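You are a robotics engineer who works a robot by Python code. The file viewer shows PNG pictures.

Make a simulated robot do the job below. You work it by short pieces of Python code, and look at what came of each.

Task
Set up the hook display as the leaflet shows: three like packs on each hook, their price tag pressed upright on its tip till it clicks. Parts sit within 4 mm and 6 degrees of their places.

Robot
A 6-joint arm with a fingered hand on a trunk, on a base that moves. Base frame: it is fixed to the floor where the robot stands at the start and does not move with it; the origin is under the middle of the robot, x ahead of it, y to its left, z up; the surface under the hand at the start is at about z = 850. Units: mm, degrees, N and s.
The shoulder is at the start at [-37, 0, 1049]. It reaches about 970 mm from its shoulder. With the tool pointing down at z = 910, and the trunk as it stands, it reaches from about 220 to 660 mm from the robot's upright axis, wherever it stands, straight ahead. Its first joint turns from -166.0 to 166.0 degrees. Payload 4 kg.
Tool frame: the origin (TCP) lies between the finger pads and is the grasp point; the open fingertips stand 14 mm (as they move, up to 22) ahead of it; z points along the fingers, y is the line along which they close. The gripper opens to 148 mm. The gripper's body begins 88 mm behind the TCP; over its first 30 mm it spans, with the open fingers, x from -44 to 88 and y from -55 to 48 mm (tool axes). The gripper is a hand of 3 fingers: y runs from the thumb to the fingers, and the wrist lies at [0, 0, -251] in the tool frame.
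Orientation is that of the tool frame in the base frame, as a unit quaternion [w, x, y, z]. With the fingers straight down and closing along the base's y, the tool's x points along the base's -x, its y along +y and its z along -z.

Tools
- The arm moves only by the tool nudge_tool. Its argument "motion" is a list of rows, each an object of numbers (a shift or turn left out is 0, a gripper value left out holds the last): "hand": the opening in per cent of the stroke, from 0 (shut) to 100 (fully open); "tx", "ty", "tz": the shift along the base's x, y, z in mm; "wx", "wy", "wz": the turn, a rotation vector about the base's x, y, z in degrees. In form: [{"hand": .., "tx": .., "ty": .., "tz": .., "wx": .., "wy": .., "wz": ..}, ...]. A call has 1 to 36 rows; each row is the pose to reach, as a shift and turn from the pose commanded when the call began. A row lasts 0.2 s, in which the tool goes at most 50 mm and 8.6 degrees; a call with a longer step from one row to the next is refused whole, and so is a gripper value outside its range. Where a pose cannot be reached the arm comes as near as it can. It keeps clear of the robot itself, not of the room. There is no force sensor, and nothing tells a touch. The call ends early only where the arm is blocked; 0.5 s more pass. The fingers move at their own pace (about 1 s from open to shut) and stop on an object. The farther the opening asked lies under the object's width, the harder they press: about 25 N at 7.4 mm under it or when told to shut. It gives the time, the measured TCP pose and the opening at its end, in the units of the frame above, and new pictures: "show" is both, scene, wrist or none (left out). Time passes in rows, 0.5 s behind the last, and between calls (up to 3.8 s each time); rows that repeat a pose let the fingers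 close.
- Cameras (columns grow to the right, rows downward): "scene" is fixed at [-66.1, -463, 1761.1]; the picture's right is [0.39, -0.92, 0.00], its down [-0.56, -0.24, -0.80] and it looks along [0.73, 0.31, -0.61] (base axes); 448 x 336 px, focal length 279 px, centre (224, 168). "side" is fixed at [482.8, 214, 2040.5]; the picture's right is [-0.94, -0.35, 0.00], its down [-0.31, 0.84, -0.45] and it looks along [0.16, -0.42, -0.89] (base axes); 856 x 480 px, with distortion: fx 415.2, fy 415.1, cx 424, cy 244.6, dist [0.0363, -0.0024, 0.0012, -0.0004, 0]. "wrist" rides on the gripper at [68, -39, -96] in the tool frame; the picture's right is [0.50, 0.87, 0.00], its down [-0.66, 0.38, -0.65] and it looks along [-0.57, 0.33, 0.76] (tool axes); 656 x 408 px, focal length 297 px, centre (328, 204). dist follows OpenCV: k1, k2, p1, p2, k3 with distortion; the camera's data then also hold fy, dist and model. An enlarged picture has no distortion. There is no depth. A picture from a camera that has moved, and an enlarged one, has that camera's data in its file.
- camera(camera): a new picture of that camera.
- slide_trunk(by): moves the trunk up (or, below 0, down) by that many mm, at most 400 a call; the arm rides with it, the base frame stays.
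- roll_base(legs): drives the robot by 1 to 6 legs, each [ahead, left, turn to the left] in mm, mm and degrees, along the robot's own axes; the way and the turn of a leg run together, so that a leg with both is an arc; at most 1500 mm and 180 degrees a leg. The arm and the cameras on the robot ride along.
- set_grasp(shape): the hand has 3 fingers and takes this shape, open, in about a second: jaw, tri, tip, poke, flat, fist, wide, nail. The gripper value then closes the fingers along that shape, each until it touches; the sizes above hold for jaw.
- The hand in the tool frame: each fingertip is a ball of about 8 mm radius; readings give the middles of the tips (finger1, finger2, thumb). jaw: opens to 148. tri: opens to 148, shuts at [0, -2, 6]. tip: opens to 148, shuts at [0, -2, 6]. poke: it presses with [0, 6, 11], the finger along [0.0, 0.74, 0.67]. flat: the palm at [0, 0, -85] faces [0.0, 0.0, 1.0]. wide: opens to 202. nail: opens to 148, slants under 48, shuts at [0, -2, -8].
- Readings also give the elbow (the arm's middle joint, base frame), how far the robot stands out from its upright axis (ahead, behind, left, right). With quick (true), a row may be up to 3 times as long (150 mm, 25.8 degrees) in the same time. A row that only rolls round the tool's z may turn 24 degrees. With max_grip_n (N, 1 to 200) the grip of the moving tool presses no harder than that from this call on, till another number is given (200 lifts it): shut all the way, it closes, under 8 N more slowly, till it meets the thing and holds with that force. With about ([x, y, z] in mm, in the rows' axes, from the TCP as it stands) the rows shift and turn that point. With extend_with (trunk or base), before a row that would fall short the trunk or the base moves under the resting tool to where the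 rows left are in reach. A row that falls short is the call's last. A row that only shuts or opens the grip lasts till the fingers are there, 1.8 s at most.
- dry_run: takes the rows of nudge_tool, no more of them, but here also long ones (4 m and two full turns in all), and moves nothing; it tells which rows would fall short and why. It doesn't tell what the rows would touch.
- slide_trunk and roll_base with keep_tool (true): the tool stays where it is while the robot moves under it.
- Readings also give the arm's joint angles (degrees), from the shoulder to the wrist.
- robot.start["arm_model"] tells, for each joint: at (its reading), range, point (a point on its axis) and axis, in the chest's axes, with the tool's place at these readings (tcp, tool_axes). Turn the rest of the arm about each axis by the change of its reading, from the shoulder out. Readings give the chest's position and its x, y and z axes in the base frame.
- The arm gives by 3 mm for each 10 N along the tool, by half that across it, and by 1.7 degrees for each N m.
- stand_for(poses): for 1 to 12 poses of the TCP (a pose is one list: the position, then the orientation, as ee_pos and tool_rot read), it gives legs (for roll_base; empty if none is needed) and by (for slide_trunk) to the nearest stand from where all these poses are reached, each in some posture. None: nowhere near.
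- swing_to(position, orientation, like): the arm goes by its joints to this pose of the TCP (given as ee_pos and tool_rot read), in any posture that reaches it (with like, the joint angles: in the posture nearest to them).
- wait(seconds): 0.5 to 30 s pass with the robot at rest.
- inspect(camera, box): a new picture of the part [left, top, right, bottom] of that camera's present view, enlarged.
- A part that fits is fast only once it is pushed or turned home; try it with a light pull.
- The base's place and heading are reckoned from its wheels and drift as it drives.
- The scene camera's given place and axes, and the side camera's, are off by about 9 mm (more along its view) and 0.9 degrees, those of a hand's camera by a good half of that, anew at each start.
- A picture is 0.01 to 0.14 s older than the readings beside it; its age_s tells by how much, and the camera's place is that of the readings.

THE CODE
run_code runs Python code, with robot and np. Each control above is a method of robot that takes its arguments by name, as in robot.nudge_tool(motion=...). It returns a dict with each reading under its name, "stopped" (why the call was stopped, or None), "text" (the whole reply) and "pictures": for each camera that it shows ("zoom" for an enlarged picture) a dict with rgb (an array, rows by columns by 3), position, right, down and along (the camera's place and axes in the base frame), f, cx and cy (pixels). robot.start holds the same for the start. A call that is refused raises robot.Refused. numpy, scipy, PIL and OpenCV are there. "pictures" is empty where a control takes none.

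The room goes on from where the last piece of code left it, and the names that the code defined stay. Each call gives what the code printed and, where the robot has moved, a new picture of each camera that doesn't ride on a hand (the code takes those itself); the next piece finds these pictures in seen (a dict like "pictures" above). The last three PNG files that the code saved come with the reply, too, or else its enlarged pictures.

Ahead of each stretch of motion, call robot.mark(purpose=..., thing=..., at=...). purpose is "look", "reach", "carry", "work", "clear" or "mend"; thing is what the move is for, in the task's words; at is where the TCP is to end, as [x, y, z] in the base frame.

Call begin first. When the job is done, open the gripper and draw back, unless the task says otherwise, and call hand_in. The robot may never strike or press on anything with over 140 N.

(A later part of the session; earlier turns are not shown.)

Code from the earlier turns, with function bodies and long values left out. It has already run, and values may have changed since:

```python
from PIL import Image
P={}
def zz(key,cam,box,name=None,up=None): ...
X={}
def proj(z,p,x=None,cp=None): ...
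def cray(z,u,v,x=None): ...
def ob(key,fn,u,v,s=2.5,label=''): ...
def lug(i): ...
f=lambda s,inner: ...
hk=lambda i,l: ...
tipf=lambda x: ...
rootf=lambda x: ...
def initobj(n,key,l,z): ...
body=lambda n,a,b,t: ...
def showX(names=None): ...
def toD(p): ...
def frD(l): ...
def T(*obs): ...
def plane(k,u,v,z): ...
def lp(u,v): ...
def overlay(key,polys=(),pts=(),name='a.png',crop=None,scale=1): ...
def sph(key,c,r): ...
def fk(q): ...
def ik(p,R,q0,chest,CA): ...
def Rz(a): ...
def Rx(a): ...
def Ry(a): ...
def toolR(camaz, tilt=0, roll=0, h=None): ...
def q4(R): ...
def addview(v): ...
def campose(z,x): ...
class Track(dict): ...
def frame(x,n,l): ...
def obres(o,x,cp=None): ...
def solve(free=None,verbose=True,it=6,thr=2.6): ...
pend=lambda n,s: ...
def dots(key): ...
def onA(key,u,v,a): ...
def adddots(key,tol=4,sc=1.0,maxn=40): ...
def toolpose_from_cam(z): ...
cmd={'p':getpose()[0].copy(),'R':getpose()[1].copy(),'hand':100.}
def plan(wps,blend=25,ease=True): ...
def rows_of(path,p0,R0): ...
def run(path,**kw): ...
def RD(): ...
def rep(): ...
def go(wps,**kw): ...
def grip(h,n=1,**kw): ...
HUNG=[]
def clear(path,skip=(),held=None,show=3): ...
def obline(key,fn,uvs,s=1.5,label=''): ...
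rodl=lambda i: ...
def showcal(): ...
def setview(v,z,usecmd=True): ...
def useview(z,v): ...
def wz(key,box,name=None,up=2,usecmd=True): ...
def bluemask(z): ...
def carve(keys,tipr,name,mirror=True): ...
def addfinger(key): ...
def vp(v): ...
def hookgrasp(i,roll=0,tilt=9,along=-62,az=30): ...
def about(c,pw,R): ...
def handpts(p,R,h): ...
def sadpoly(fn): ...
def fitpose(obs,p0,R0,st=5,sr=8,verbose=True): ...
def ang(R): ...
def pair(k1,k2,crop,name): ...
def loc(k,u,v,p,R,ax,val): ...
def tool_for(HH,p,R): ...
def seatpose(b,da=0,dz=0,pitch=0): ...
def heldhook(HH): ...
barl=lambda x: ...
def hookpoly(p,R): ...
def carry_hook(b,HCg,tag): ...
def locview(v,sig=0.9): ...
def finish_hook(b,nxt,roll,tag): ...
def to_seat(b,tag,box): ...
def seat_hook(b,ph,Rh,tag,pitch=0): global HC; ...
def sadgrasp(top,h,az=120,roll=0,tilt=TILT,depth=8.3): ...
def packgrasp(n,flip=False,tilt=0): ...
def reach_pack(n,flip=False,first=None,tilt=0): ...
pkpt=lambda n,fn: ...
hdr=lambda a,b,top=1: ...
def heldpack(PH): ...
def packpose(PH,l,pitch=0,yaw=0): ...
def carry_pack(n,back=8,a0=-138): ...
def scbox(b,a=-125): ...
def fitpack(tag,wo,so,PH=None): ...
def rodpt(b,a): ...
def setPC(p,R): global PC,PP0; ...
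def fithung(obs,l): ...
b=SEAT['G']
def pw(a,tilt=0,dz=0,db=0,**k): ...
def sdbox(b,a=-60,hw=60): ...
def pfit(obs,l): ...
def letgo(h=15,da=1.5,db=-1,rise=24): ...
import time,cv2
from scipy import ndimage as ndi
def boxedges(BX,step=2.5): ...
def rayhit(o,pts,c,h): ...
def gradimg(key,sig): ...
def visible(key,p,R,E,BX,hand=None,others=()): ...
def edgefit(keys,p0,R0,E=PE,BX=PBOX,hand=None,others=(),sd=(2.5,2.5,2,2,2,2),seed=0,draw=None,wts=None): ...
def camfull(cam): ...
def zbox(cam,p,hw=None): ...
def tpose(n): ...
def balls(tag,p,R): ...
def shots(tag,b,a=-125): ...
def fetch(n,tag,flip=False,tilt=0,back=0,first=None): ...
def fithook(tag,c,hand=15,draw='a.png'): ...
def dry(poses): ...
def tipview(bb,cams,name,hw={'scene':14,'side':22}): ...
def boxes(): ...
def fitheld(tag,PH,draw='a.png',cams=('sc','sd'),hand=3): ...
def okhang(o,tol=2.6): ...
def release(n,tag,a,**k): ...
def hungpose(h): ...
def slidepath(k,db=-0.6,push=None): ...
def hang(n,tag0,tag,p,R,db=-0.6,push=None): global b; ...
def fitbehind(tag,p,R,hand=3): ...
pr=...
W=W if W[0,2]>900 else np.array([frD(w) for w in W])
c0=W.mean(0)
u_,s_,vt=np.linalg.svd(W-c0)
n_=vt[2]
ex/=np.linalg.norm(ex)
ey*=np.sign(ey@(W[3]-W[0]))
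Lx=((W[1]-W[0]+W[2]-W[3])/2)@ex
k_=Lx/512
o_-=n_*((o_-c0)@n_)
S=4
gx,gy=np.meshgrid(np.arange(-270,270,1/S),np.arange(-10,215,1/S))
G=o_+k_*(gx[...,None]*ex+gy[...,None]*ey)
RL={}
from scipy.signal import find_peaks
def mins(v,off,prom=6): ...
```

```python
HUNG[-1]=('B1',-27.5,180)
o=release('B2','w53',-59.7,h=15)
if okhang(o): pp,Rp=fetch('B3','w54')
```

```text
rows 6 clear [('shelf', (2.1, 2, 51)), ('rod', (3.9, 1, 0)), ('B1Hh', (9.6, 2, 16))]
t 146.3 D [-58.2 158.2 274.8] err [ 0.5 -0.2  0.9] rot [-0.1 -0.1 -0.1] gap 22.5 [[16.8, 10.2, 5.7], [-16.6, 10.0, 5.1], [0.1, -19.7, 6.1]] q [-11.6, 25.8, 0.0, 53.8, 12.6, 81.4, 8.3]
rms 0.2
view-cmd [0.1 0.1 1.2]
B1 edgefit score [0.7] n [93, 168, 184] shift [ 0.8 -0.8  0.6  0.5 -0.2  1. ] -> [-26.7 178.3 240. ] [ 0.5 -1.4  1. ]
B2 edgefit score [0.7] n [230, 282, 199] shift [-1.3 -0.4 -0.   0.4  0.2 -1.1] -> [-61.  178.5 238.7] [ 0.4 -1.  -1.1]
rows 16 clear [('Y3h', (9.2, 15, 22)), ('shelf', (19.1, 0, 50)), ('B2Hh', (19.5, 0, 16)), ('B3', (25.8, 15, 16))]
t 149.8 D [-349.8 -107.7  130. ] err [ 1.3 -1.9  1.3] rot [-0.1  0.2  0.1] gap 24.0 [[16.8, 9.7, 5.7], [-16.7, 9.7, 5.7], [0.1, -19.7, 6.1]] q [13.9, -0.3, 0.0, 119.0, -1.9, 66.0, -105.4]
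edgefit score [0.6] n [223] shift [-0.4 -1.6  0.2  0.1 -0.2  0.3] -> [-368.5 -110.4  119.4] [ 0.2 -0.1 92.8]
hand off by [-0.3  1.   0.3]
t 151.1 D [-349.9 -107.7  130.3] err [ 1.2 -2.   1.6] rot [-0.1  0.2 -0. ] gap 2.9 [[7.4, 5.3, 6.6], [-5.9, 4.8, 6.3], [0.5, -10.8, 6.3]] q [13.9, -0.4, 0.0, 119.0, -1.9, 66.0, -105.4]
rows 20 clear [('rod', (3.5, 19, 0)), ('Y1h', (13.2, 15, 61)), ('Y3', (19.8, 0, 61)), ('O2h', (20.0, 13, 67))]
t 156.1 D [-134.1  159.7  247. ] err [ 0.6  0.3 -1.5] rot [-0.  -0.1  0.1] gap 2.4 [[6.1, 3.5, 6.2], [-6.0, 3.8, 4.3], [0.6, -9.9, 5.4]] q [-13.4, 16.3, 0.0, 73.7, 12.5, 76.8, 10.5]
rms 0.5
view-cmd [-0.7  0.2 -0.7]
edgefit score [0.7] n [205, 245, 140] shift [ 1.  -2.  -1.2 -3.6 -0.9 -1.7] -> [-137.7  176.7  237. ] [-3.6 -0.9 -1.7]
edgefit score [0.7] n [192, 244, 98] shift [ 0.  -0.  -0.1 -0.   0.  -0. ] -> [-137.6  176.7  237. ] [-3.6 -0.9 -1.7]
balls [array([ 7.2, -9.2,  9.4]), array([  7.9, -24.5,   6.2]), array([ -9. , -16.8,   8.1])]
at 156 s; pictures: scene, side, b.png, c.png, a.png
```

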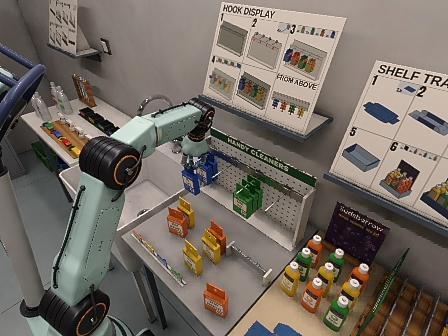

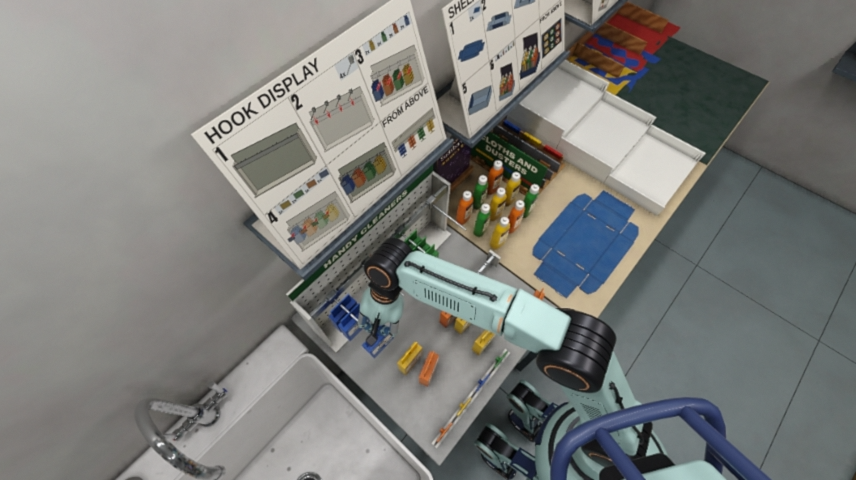

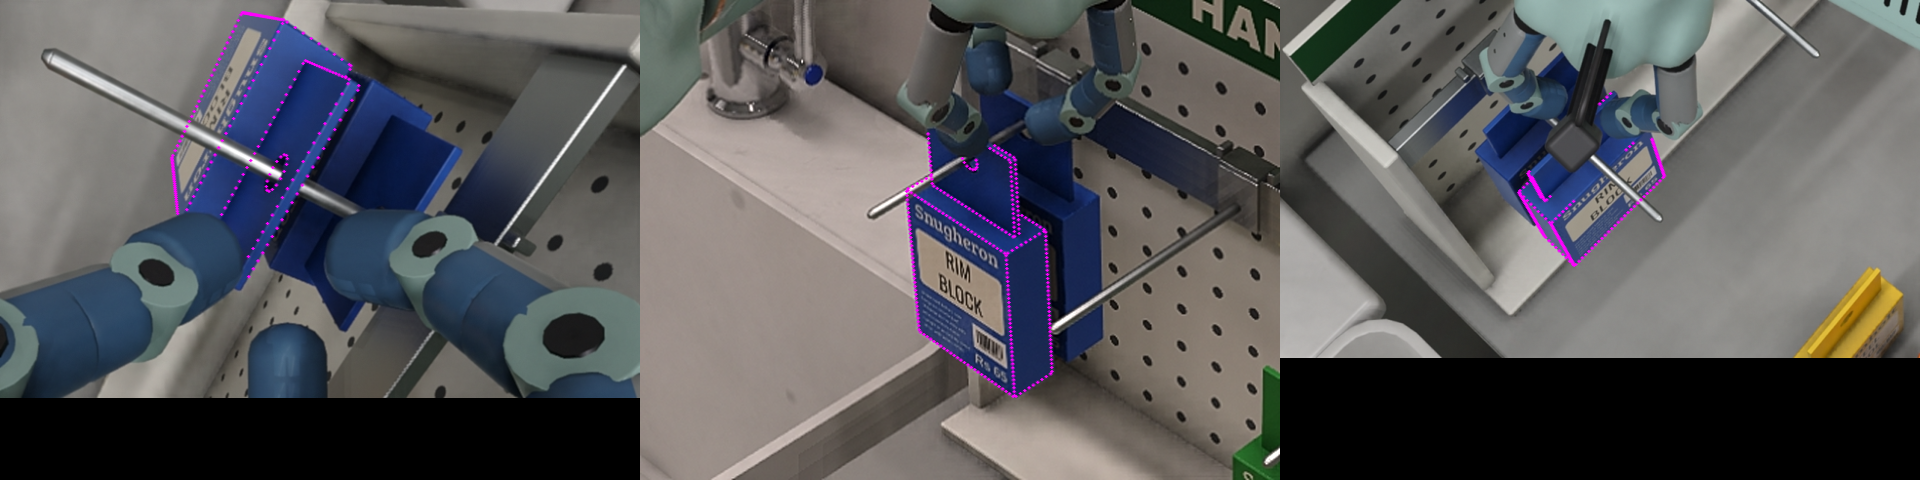

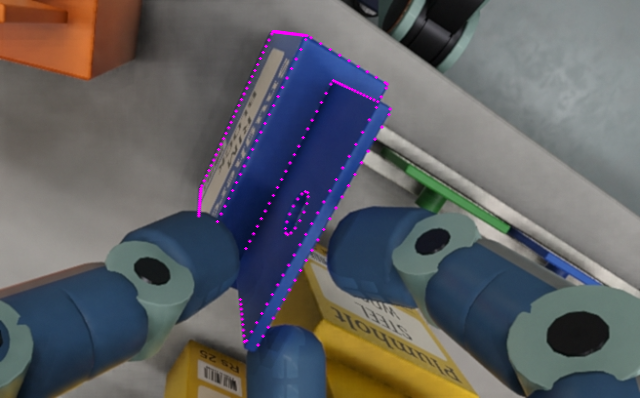

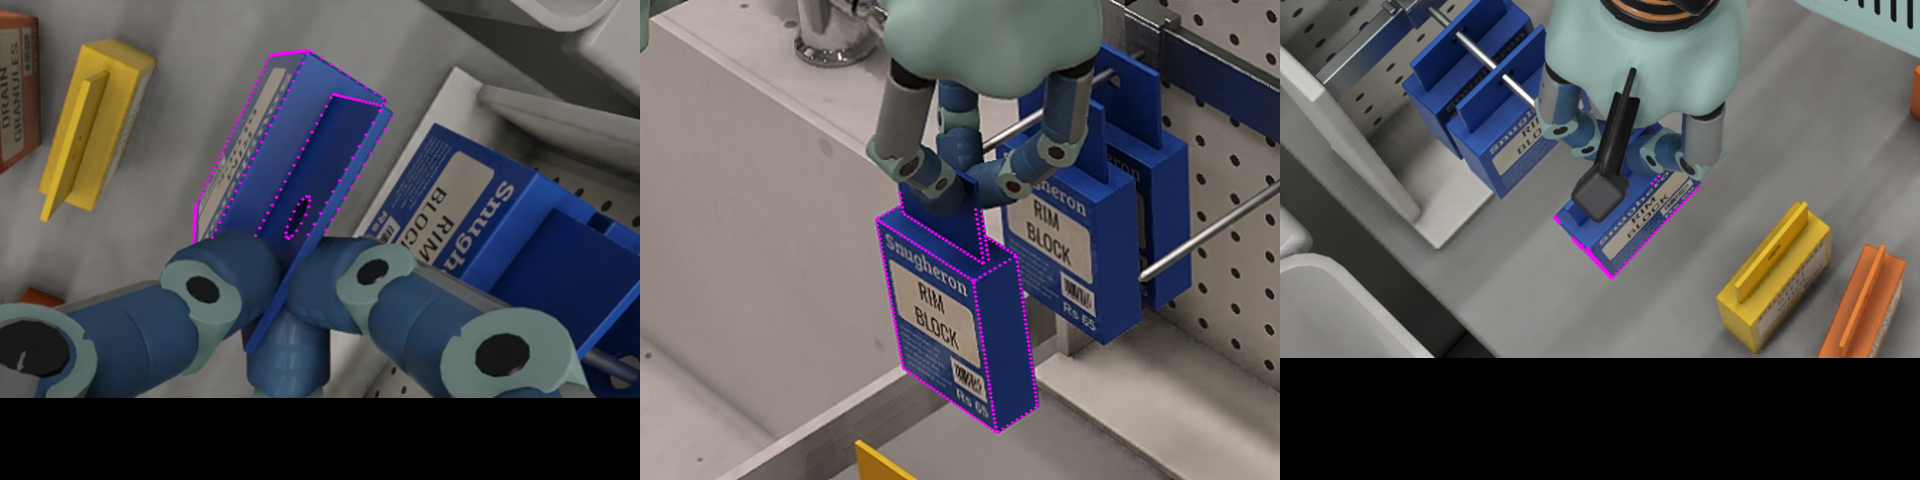

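```python
AIM=[-27.3,-58.4,-89.7]; PLACE=[-28.3,-59.4,-90.6]
def slidepath(k,db=-0.6,push=None):
    w=[pw(-129,db=db,v=8),pw(-113,db=db,v=6)]
    if k==0: w+=[pw(-85,1.5,0,db,v=18),pw(-40,12.5,-0.3,db,v=14),pw(AIM[0],15,-1.3,db,v=6)]
    if k==1: w+=[pw(-88,1,0,db,v=15),pw(-67,6,-0.5,db,v=12),pw(push or AIM[1],7,-1.3,db,v=6)]
    if k==2: w+=[pw(-98,0,0,db,v=10),pw(AIM[2],0,-1,db,v=6)]
    return plan(w,blend=4,ease=False)
def onrod(p,R,a,tol=1.6):
    q=toD(p); e=q-rodpt(b,a); print('to aim',e); return abs(e[0])<tol and np.abs(e[1:]).max()<2.8 and abs(ang(R)[0])<3.5 and abs(ang(R)[2])<3
HUNG[-1]=('B2',-61,180); HUNG[-2]=('B1',-26.7,180)
p3,R3=hang('B3','w54','w55',pp,Rp,db=-1.0)
if onrod(p3,R3,AIM[2]):
    o=release('B3','w56',PLACE[2],h=14)
    if okhang(o): pp,Rp=fetch('O2','w57')
```

```text
rows 7 clear [('rod', (2.5, 6, 0)), ('shelf', (3.5, 6, 51)), ('B2Hh', (5.9, 6, 19)), ('leaf', (24.1, 6, 51))]
t 157.9 D [-85.2 160.3 248.7] err [ 1.   0.5 -0. ] rot [ 0.1 -0.2 -0.2] gap 2.4 [[6.1, 3.5, 6.2], [-6.0, 3.8, 4.3], [0.6, -9.9, 5.4]] q [-10.5, 25.1, 0.0, 59.7, 16.6, 82.4, 6.8]
rms 0.54
view-cmd [0.3 0.6 0.2]
edgefit score [0.6] n [192, 244, 193] shift [ 0.2 -0.1 -0.7 -0.7  0.   0.1] -> [-88.5 178.  238.5] [-0.7 -1.  -0. ]
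edgefit score [0.6] n [190, 245, 192] shift [ 0.  0. -0. -0.  0.  0.] -> [-88.5 178.  238.5] [-0.7 -0.9 -0. ]
balls [array([ 6.9, -9.2, 10. ]), array([  7.6, -24.5,   6.6]), array([ -9.3, -16.8,   8.6])]
to aim [ 1.2 -0.7 -1.3]
rows 6 clear [('shelf', (2.0, 2, 51)), ('rod', (2.1, 0, 0)), ('B2Hh', (3.6, 2, 0))]
t 160.1 D [-85.3 158.5 272.2] err [ 1.   0.2 -0.5] rot [ 0.1 -0.2 -0.2] gap 21.7 [[15.6, 9.1, 6.3], [-15.0, 8.5, 5.8], [0.2, -18.6, 6.4]] q [-10.4, 25.1, 0.0, 55.8, 16.5, 86.1, 7.8]
rms 0.21
view-cmd [-0.2  0.   0.2]
B1 edgefit score [0.7] n [50, 180, 187] shift [ 0.  -0.9  0.3  0.5 -0.2  0.6] -> [-26.7 178.3 239.8] [ 0.5 -1.4  0.6]
B2 edgefit score [0.7] n [113, 166, 137] shift [-0.1 -0.9  0.2  0.7 -0.2 -0.6] -> [-61.1 178.  238.8] [ 0.7 -1.4 -0.6]
B3 edgefit score [0.7] n [213, 289, 229] shift [ 1.9 -0.5 -0.3  0.5  0.2 -2.1] -> [-88.7 178.2 237.8] [ 0.5 -1.  -2.1]
rows 10 clear [('B3Hh', (12.6, 0, 16)), ('Y1h', (21.4, 9, 19)), ('O2', (25.8, 9, 16)), ('shelf', (27.4, 0, 51))]
t 162.5 D [-250.9  106.7  129.5] err [0.1 1.3 0.8] rot [-0.1  0.3 -0.1] gap 25.7 [[17.5, 10.3, 6.0], [-17.6, 9.8, 5.6], [0.3, -20.5, 6.5]] q [-8.8, 6.2, 0.0, 109.5, 15.7, 57.8, -18.1]
edgefit score [0.6] n [221] shift [ 0.8 -0.6  0.6  0.1 -0.2  0.3] -> [-259.3  122.1  119.8] [ 0.1 -0.2 18.4]
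hand off by [-0.4  1.2 -0.2]
t 163.8 D [-250.9  106.7  129.8] err [0.1 1.3 1.1] rot [-0.1  0.3 -0.1] gap 3.5 [[6.3, 3.8, 6.7], [-7.7, 5.0, 5.8], [-0.3, -13.7, 6.1]] q [-8.8, 6.2, 0.0, 109.5, 15.7, 57.8, -18.1]
rows 9 clear [('rod', (3.1, 8, 0)), ('Y1h', (18.9, 5, 64)), ('Y1', (22.7, 0, 61)), ('G3Hh', (29.3, 8, 27))]
t 166.5 D [-133.5   41.3  248. ] err [ 1.2 -1.  -0.1] rot [0.  0.3 0.2] gap 4.0 [[5.4, 4.0, 5.0], [-5.8, 3.9, 5.1], [-0.7, -10.5, 5.7]] q [0.6, 14.4, 0.0, 76.2, 15.4, 80.0, -3.7]
rms 0.19
view-cmd [-0.3  0.7  0.7]
edgefit score [0.6] n [205, 242, 204] shift [-0.1 -1.2  0.1 -2.1 -1.1 -0.7] -> [-138.5   60.9  239.4] [-2.  -0.9 -0.5]
edgefit score [0.6] n [197, 243, 207] shift [-0.  0.  0. -0. -0. -0.] -> [-138.5   60.9  239.5] [-2.  -0.9 -0.5]
balls [array([  8.7, -10.9,   9. ]), array([  8.7, -24.8,   4.6]), array([ -8.8, -18.3,   6.4])]
at 166 s; pictures: scene, side, b.png, c.png, a.png
```

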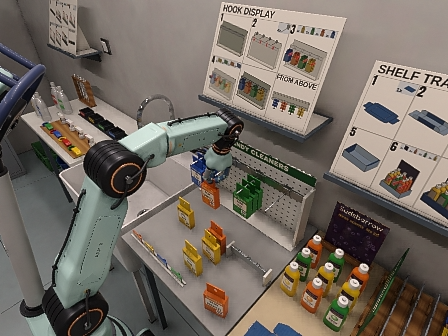

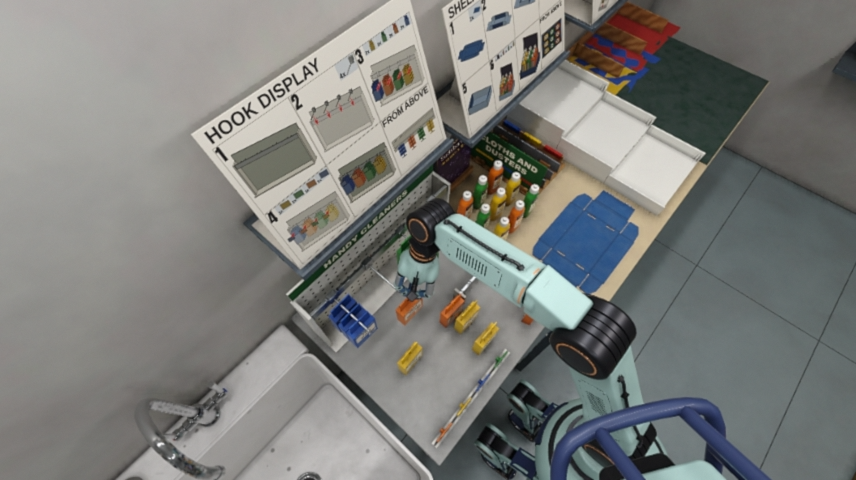

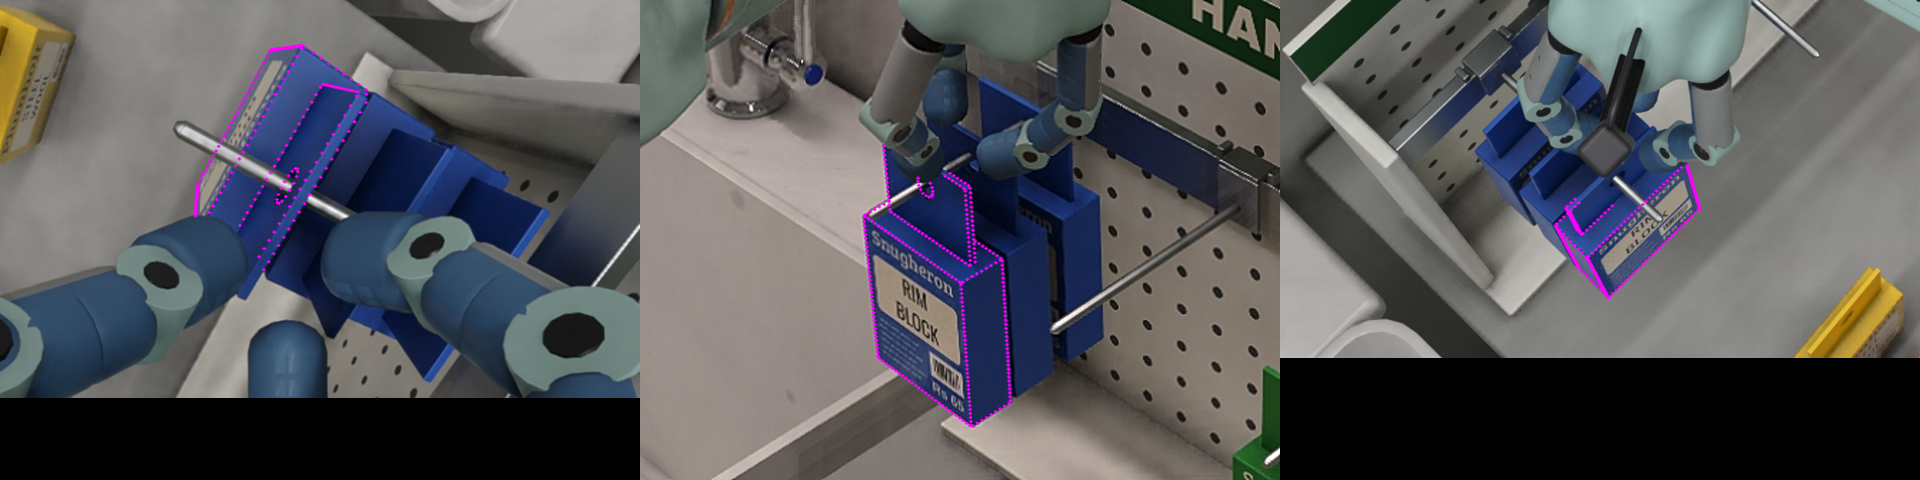

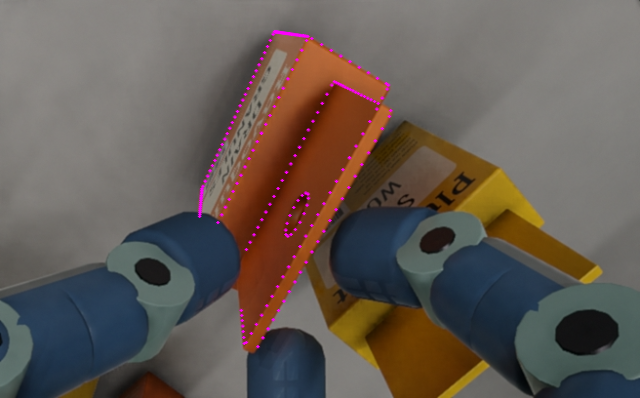

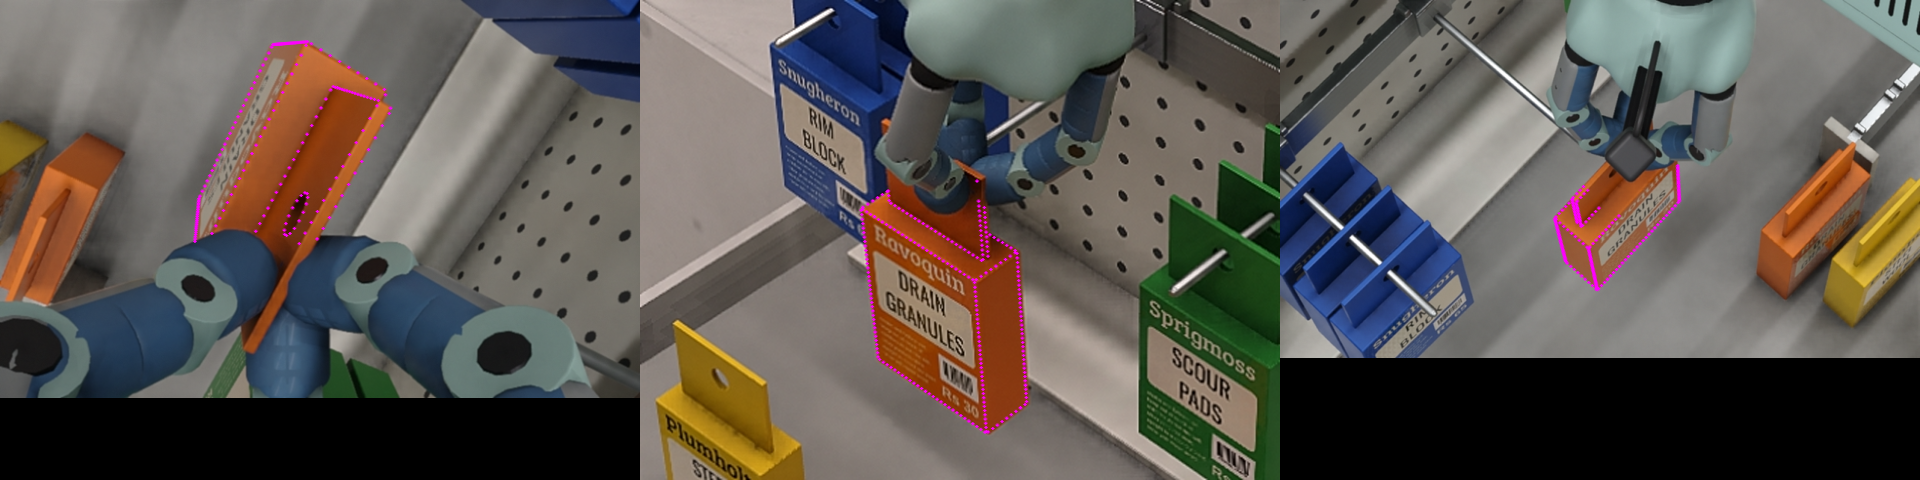

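```python
HUNG[-1]=('B3',-88.7,180)
AIM=[-28.8,-58.4,-90.4]
def letgo(h=15,da=1.5,db=-1,rise=24,early=False):
    p0=cmd['p'].copy(); R0=cmd['R']; h=float(h)
    first=[(p0+RD()@[da*.8,db*.3,0],R0,h)] if early else [(p0,R0,h),(p0+RD()@[da*.5,db*.4,0],R0,h)]
    return first+[(p0+RD()@[da,db*.6,1],R0,h),(p0+RD()@[da,db,6],R0,h),(p0+RD()@[da*.7,db*1.3,15],R0,h),(p0+RD()@[0,db*1.5,rise],R0,h)]
p3,R3=hang('O2','w57','w58',pp,Rp)
if onrod(p3,R3,AIM[0]):
    o=release('O2','w59',PLACE[0],h=13,da=1.7,early=True)
```

```text
rows 11 clear [('rod', (1.2, 1, 0)), ('saddle', (4.6, 10, 3)), ('bar', (5.1, 10, 21)), ('shelf', (6.4, 5, 51))]
t 169.1 D [-25.8  41.  248.2] err [ 1.2 -0.7 -0.6] rot [0.1 0.3 0.2] gap 4.1 [[5.4, 4.0, 5.0], [-5.8, 3.9, 5.1], [-0.7, -10.5, 5.7]] q [1.6, 22.7, 0.0, 64.5, 19.0, 69.5, -9.0]
rms 0.14
view-cmd [0.3 0.6 0.4]
edgefit score [0.6] n [197, 212, 229] shift [-0.4  0.1  0.   1.4  2.1  1.4] -> [-28.2  60.6 239.8] [  1.2 -13.8   1.5]
edgefit score [0.6] n [203, 212, 225] shift [-0.  -0.   0.2 -0.  -0.   0. ] -> [-28.3  60.6 240. ] [  1.2 -13.8   1.5]
balls [array([  8.5, -10.9,   9.4]), array([  8.3, -25. ,   5.3]), array([ -9.1, -18. ,   6.3])]
to aim [ 0.5 -0.5 -1. ]
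rows 5 clear [('bar', (-0.2, 1, 21)), ('saddle', (0.4, 1, 2)), ('rod', (3.9, 0, 0))]
Traceback (most recent call last):
  File "code102", line 9, in <module>
    o=release('O2','w59',PLACE[0],h=13,da=1.7,early=True)
  File "code93", line 8, in release
    if m<0: raise RuntimeError('clearance')
            ^^^^^^^^^^^^^^^^^^^^^^^^^^^^^^^
RuntimeError: clearance
at 169 s; pictures: scene, side, a.png
```

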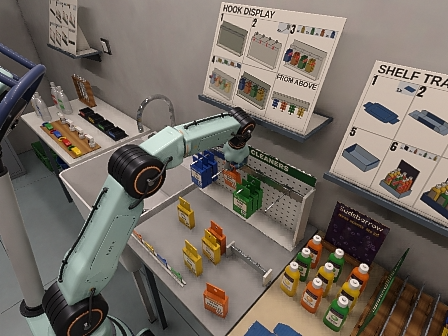

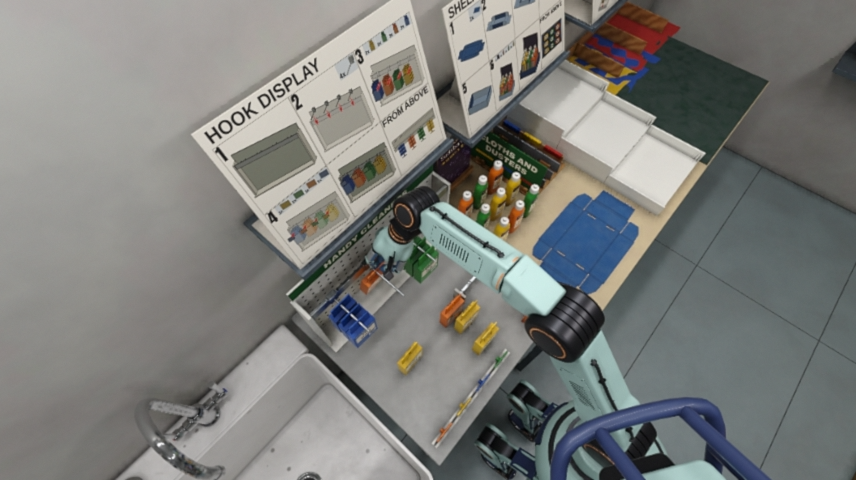

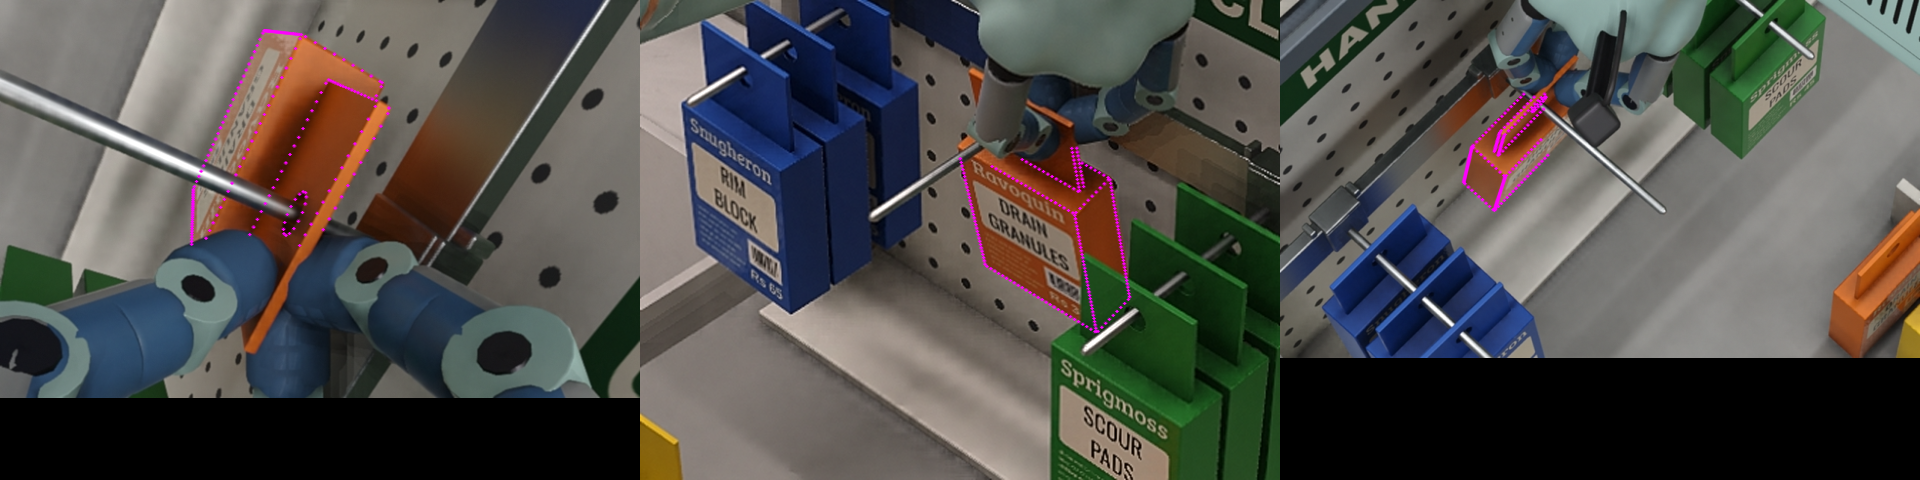

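```python
o=release('O2','w59',PLACE[0],h=12,da=0.8,early=True)
q=toD(o['O2'][0]); HUNG[-1]=('O2',float(q[0]),60)
if -35<q[0]<-26 and np.abs(ang(o['O2'][1])).max()<10: pp,Rp=fetch('O1','w60')
```

```text
rows 5 clear [('bar', (1.1, 1, 21)), ('saddle', (1.5, 1, 2)), ('rod', (3.8, 0, 0))]
t 171.2 D [-26.6  40.4 272.4] err [ 0.4  0.2 -0.4] rot [-0.   0.1  0.2] gap 18.8 [[13.4, 6.6, 6.3], [-15.5, 8.7, 5.5], [0.0, -16.6, 6.5]] q [1.7, 22.7, 0.0, 60.5, 18.6, 73.2, -7.8]
rms 0.15
view-cmd [0.2 0.4 0.2]
O2 edgefit score [0.7] n [191, 223, 227] shift [-1.5 -0.6 -0.1  0.6  0.1 -1.5] -> [-29.8  60.4 239.2] [ 0.6 -1.1 -1.5]
rows 11 clear [('Y2h', (7.6, 10, 37)), ('O2Hh', (14.2, 0, 16)), ('shelf', (23.9, 0, 50)), ('O1', (25.8, 10, 16))]
t 173.8 D [-200.3  -60.   130.6] err [1.5 0.2 1.9] rot [-0.2  0.2 -0.1] gap 25.1 [[18.2, 10.5, 6.4], [-18.2, 10.0, 5.2], [-0.4, -21.1, 5.6]] q [14.0, 11.0, 0.0, 102.4, 19.4, 61.4, -22.0]
edgefit score [0.7] n [222] shift [ 1.   0.1  0.3  0.1 -0.1 -0.4] -> [-203.6  -41.   119.5] [ 0.1 -0.1 -2.3]
hand off by [-0.4  0.1  0.8]
t 175.1 D [-200.2  -60.   130.2] err [1.6 0.3 1.5] rot [-0.2  0.2 -0.1] gap 3.6 [[7.9, 5.4, 5.6], [-6.5, 4.9, 5.7], [0.1, -10.3, 6.0]] q [14.0, 11.0, 0.0, 102.4, 19.4, 61.3, -22.0]
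rows 8 clear [('rod', (3.1, 7, 0)), ('Y2', (18.3, 0, 67)), ('postL', (21.4, 0, 61)), ('Y2h', (28.8, 1, 67))]
t 177.6 D [-134.5   42.3  246.7] err [ 0.2  0.1 -1.4] rot [ 0.1 -0.2 -0.2] gap 3.8 [[6.7, 5.1, 4.5], [-6.5, 4.9, 5.7], [-0.3, -8.4, 6.5]] q [0.7, 14.1, 0.0, 77.1, 15.5, 79.0, -3.4]
rms 0.15
view-cmd [-0.1 -0.1 -1.2]
edgefit score [0.6] n [205, 242, 203] shift [ 1.7 -0.7 -0.5 -2.8 -2.2 -0.8] -> [-136.3   60.5  236.8] [-2.8 -2.2 -1. ]
edgefit score [0.6] n [192, 241, 200] shift [-0.  -0.  -0.  -0.  -0.  -0.1] -> [-136.3   60.5  236.8] [-2.8 -2.2 -1.1]
balls [array([  8.3, -10.4,  10.3]), array([  8.1, -25.9,   4. ]), array([ -8.3, -18.3,   6.3])]
at 178 s; pictures: scene, side, b.png, c.png, a.png
```

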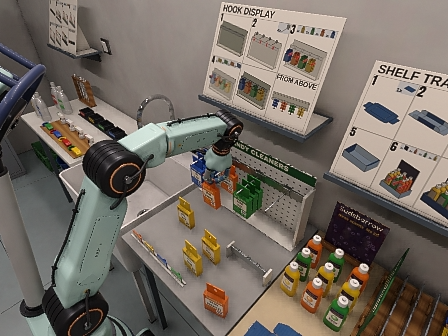

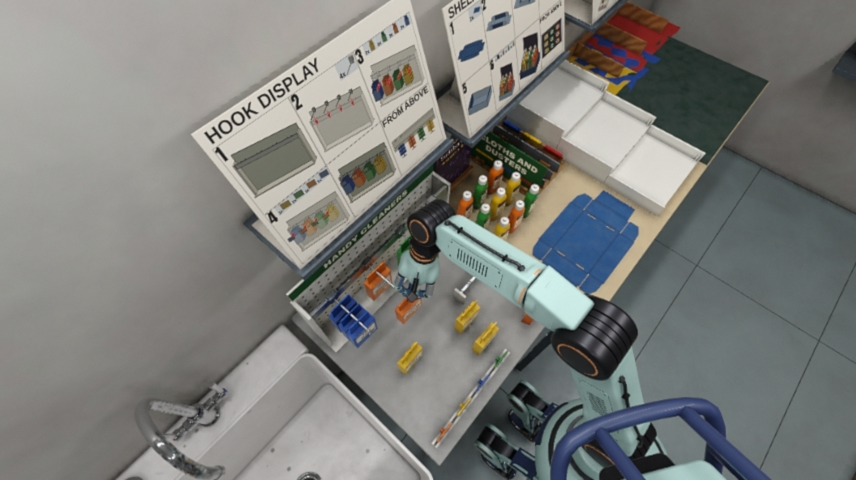

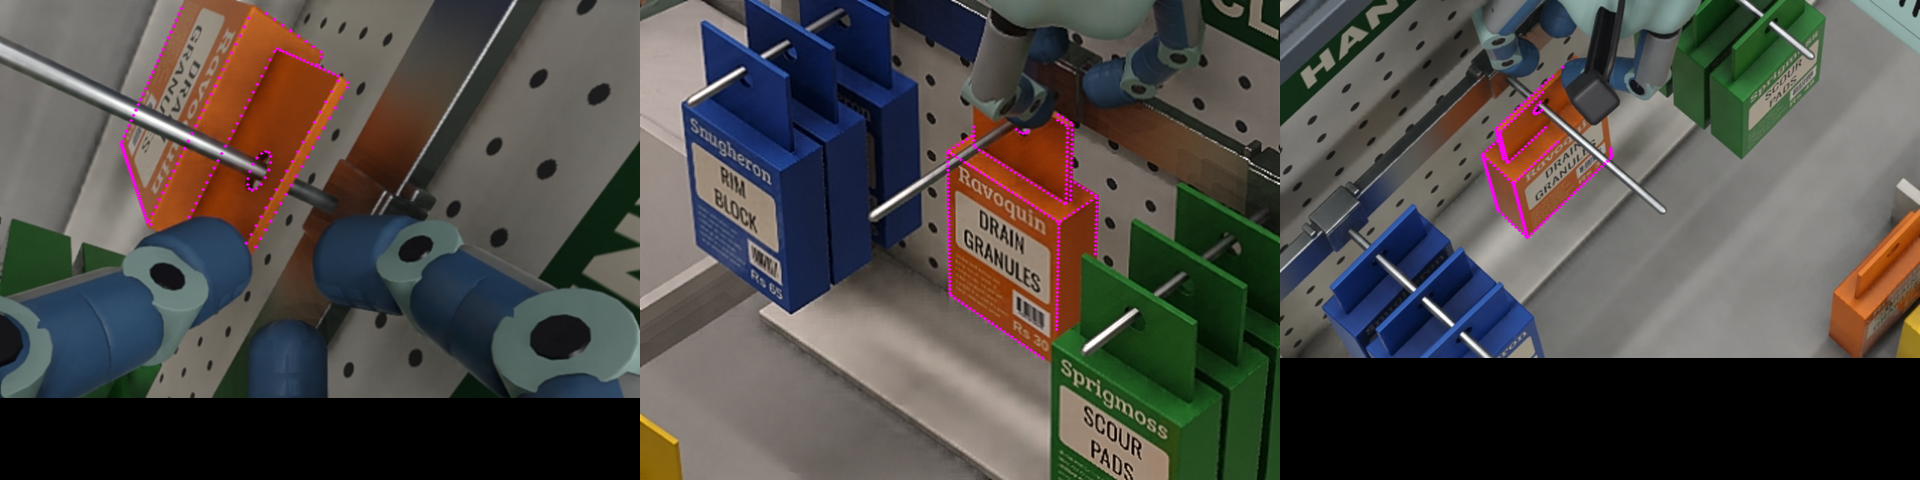

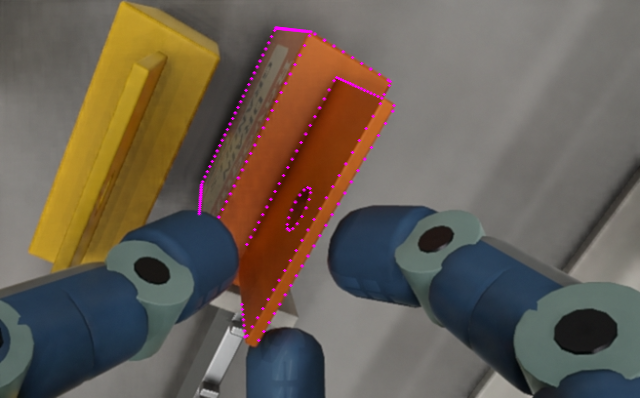

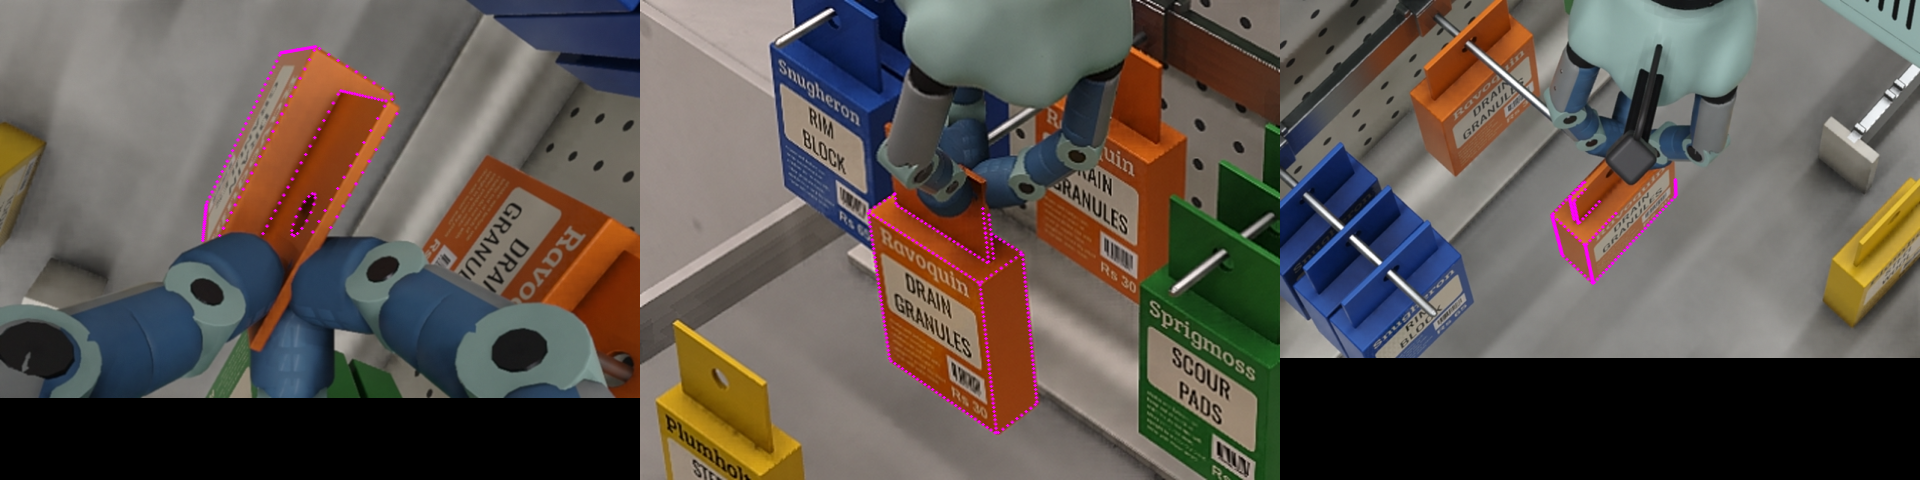

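```python
AIM=[-28.6,-58.0,-90.4]; BIAS=np.array([-0.1,0.3,0.1])
p3,R3=hang('O1','w60','w61',pp,Rp)
if onrod(p3,R3,AIM[1]):
    o=release('O1','w62',PLACE[1],h=14,da=1.2)
    if okhang(o): pp,Rp=fetch('O3','w63')
```

```text
rows 9 clear [('rod', (2.3, 0, 0)), ('shelf', (4.3, 8, 51)), ('O2Hh', (8.1, 8, 19)), ('G3Hh', (22.8, 1, 27))]
t 179.7 D [-57.6  41.3 249.8] err [-0.4 -0.3  0.9] rot [-0.1 -0.2  0. ] gap 3.8 [[6.7, 5.1, 4.5], [-6.5, 4.9, 5.7], [-0.3, -8.4, 6.5]] q [1.9, 23.0, 0.0, 62.9, 18.7, 78.2, -7.1]
rms 0.23
view-cmd [-0.1  0.5  1. ]
edgefit score [0.6] n [192, 229, 200] shift [ 0.1 -0.  -1.  -0.6  1.5 -0.1] -> [-57.8  60.9 239.5] [-0.7 -7.9 -0. ]
edgefit score [0.6] n [193, 232, 202] shift [ 0.1  0.1 -0.2 -0.   0.  -0. ] -> [-57.7  61.  239.3] [-0.8 -7.8 -0. ]
balls [array([  7.9, -10.5,  11.6]), array([  7.9, -25.9,   5.2]), array([ -8.5, -18.5,   7.1])]
to aim [ 0.3 -0.2 -0.9]
rows 6 clear [('shelf', (3.1, 2, 51)), ('rod', (3.2, 0, 0)), ('O2Hh', (5.6, 2, 16))]
t 182.0 D [-57.4  38.4 273.9] err [-0.2 -1.7  1. ] rot [-0.1 -0.4  0.2] gap 20.4 [[16.1, 8.6, 5.9], [-16.2, 9.6, 6.1], [-0.4, -17.6, 5.9]] q [2.1, 22.9, 0.0, 59.1, 18.5, 81.8, -6.1]
rms 0.28
view-cmd [-0.8 -0.3  0.9]
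O2 edgefit score [0.7] n [92, 121, 185] shift [ 0.1 -0.8  0.4  0.5 -0.4  0.7] -> [-29.7  60.2 239.7] [ 0.5 -1.6  0.7]
O1 edgefit score [0.7] n [225, 264, 236] shift [ 0.3 -0.  -0.2  0.1  0.4 -1.5] -> [-59.1  61.1 238.4] [ 0.1 -0.8 -1.5]
rows 14 clear [('O1Hh', (17.9, 0, 16)), ('G3Hh', (21.7, 1, 17)), ('shelf', (23.9, 0, 50)), ('O3', (25.8, 13, 16))]
t 185.1 D [-361.5 -221.7  127.4] err [ 0.9 -0.2 -1.3] rot [ 0.2 -0.1  0.2] gap 23.8 [[16.8, 9.9, 6.0], [-17.5, 10.0, 5.8], [0.3, -20.0, 5.7]] q [42.7, 5.6, 0.0, 114.0, 16.1, 66.9, -67.4]
edgefit score [0.6] n [221] shift [ 0.6 -0.7  0.1  0.1 -0.2 -0.1] -> [-370.3 -204.7  119.3] [ 0.1 -0.2 16. ]
hand off by [-0.2  0.5 -0.3]
t 186.4 D [-361.4 -221.7  127.3] err [ 1.  -0.1 -1.4] rot [ 0.2 -0.1  0.2] gap 3.6 [[5.6, 5.6, 6.1], [-7.0, 5.0, 5.4], [-0.2, -10.1, 6.2]] q [42.7, 5.5, 0.0, 114.0, 16.1, 66.8, -67.4]
rows 15 clear [('rod', (3.1, 14, 0)), ('Y2h', (20.6, 8, 61)), ('Y3h', (24.6, 5, 64)), ('Y1h', (27.5, 11, 64))]
t 190.2 D [-135.    41.6  247.5] err [-0.3 -0.7 -0.6] rot [ 0.1  0.2 -0.2] gap 3.3 [[6.3, 4.0, 5.2], [-6.0, 4.3, 5.5], [-0.2, -10.1, 6.2]] q [0.6, 14.1, 0.0, 76.8, 15.4, 79.5, -3.3]
rms 0.18
view-cmd [-1.   0.5 -0.4]
edgefit score [0.6] n [205, 242, 205] shift [ 0.9 -1.4  0.7 -3.  -1.7 -1.2] -> [-138.2   60.4  238.9] [-3.  -1.5 -1.3]
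edgefit score [0.6] n [192, 242, 208] shift [-0.1  0.   0.3 -0.  -0.   0. ] -> [-138.2   60.5  239.2] [-3.  -1.6 -1.3]
balls [array([ 8. , -9.8,  8. ]), array([  8.4, -24.7,   2.8]), array([ -9.1, -17.7,   5. ])]
at 190 s; pictures: scene, side, b.png, c.png, a.png
```

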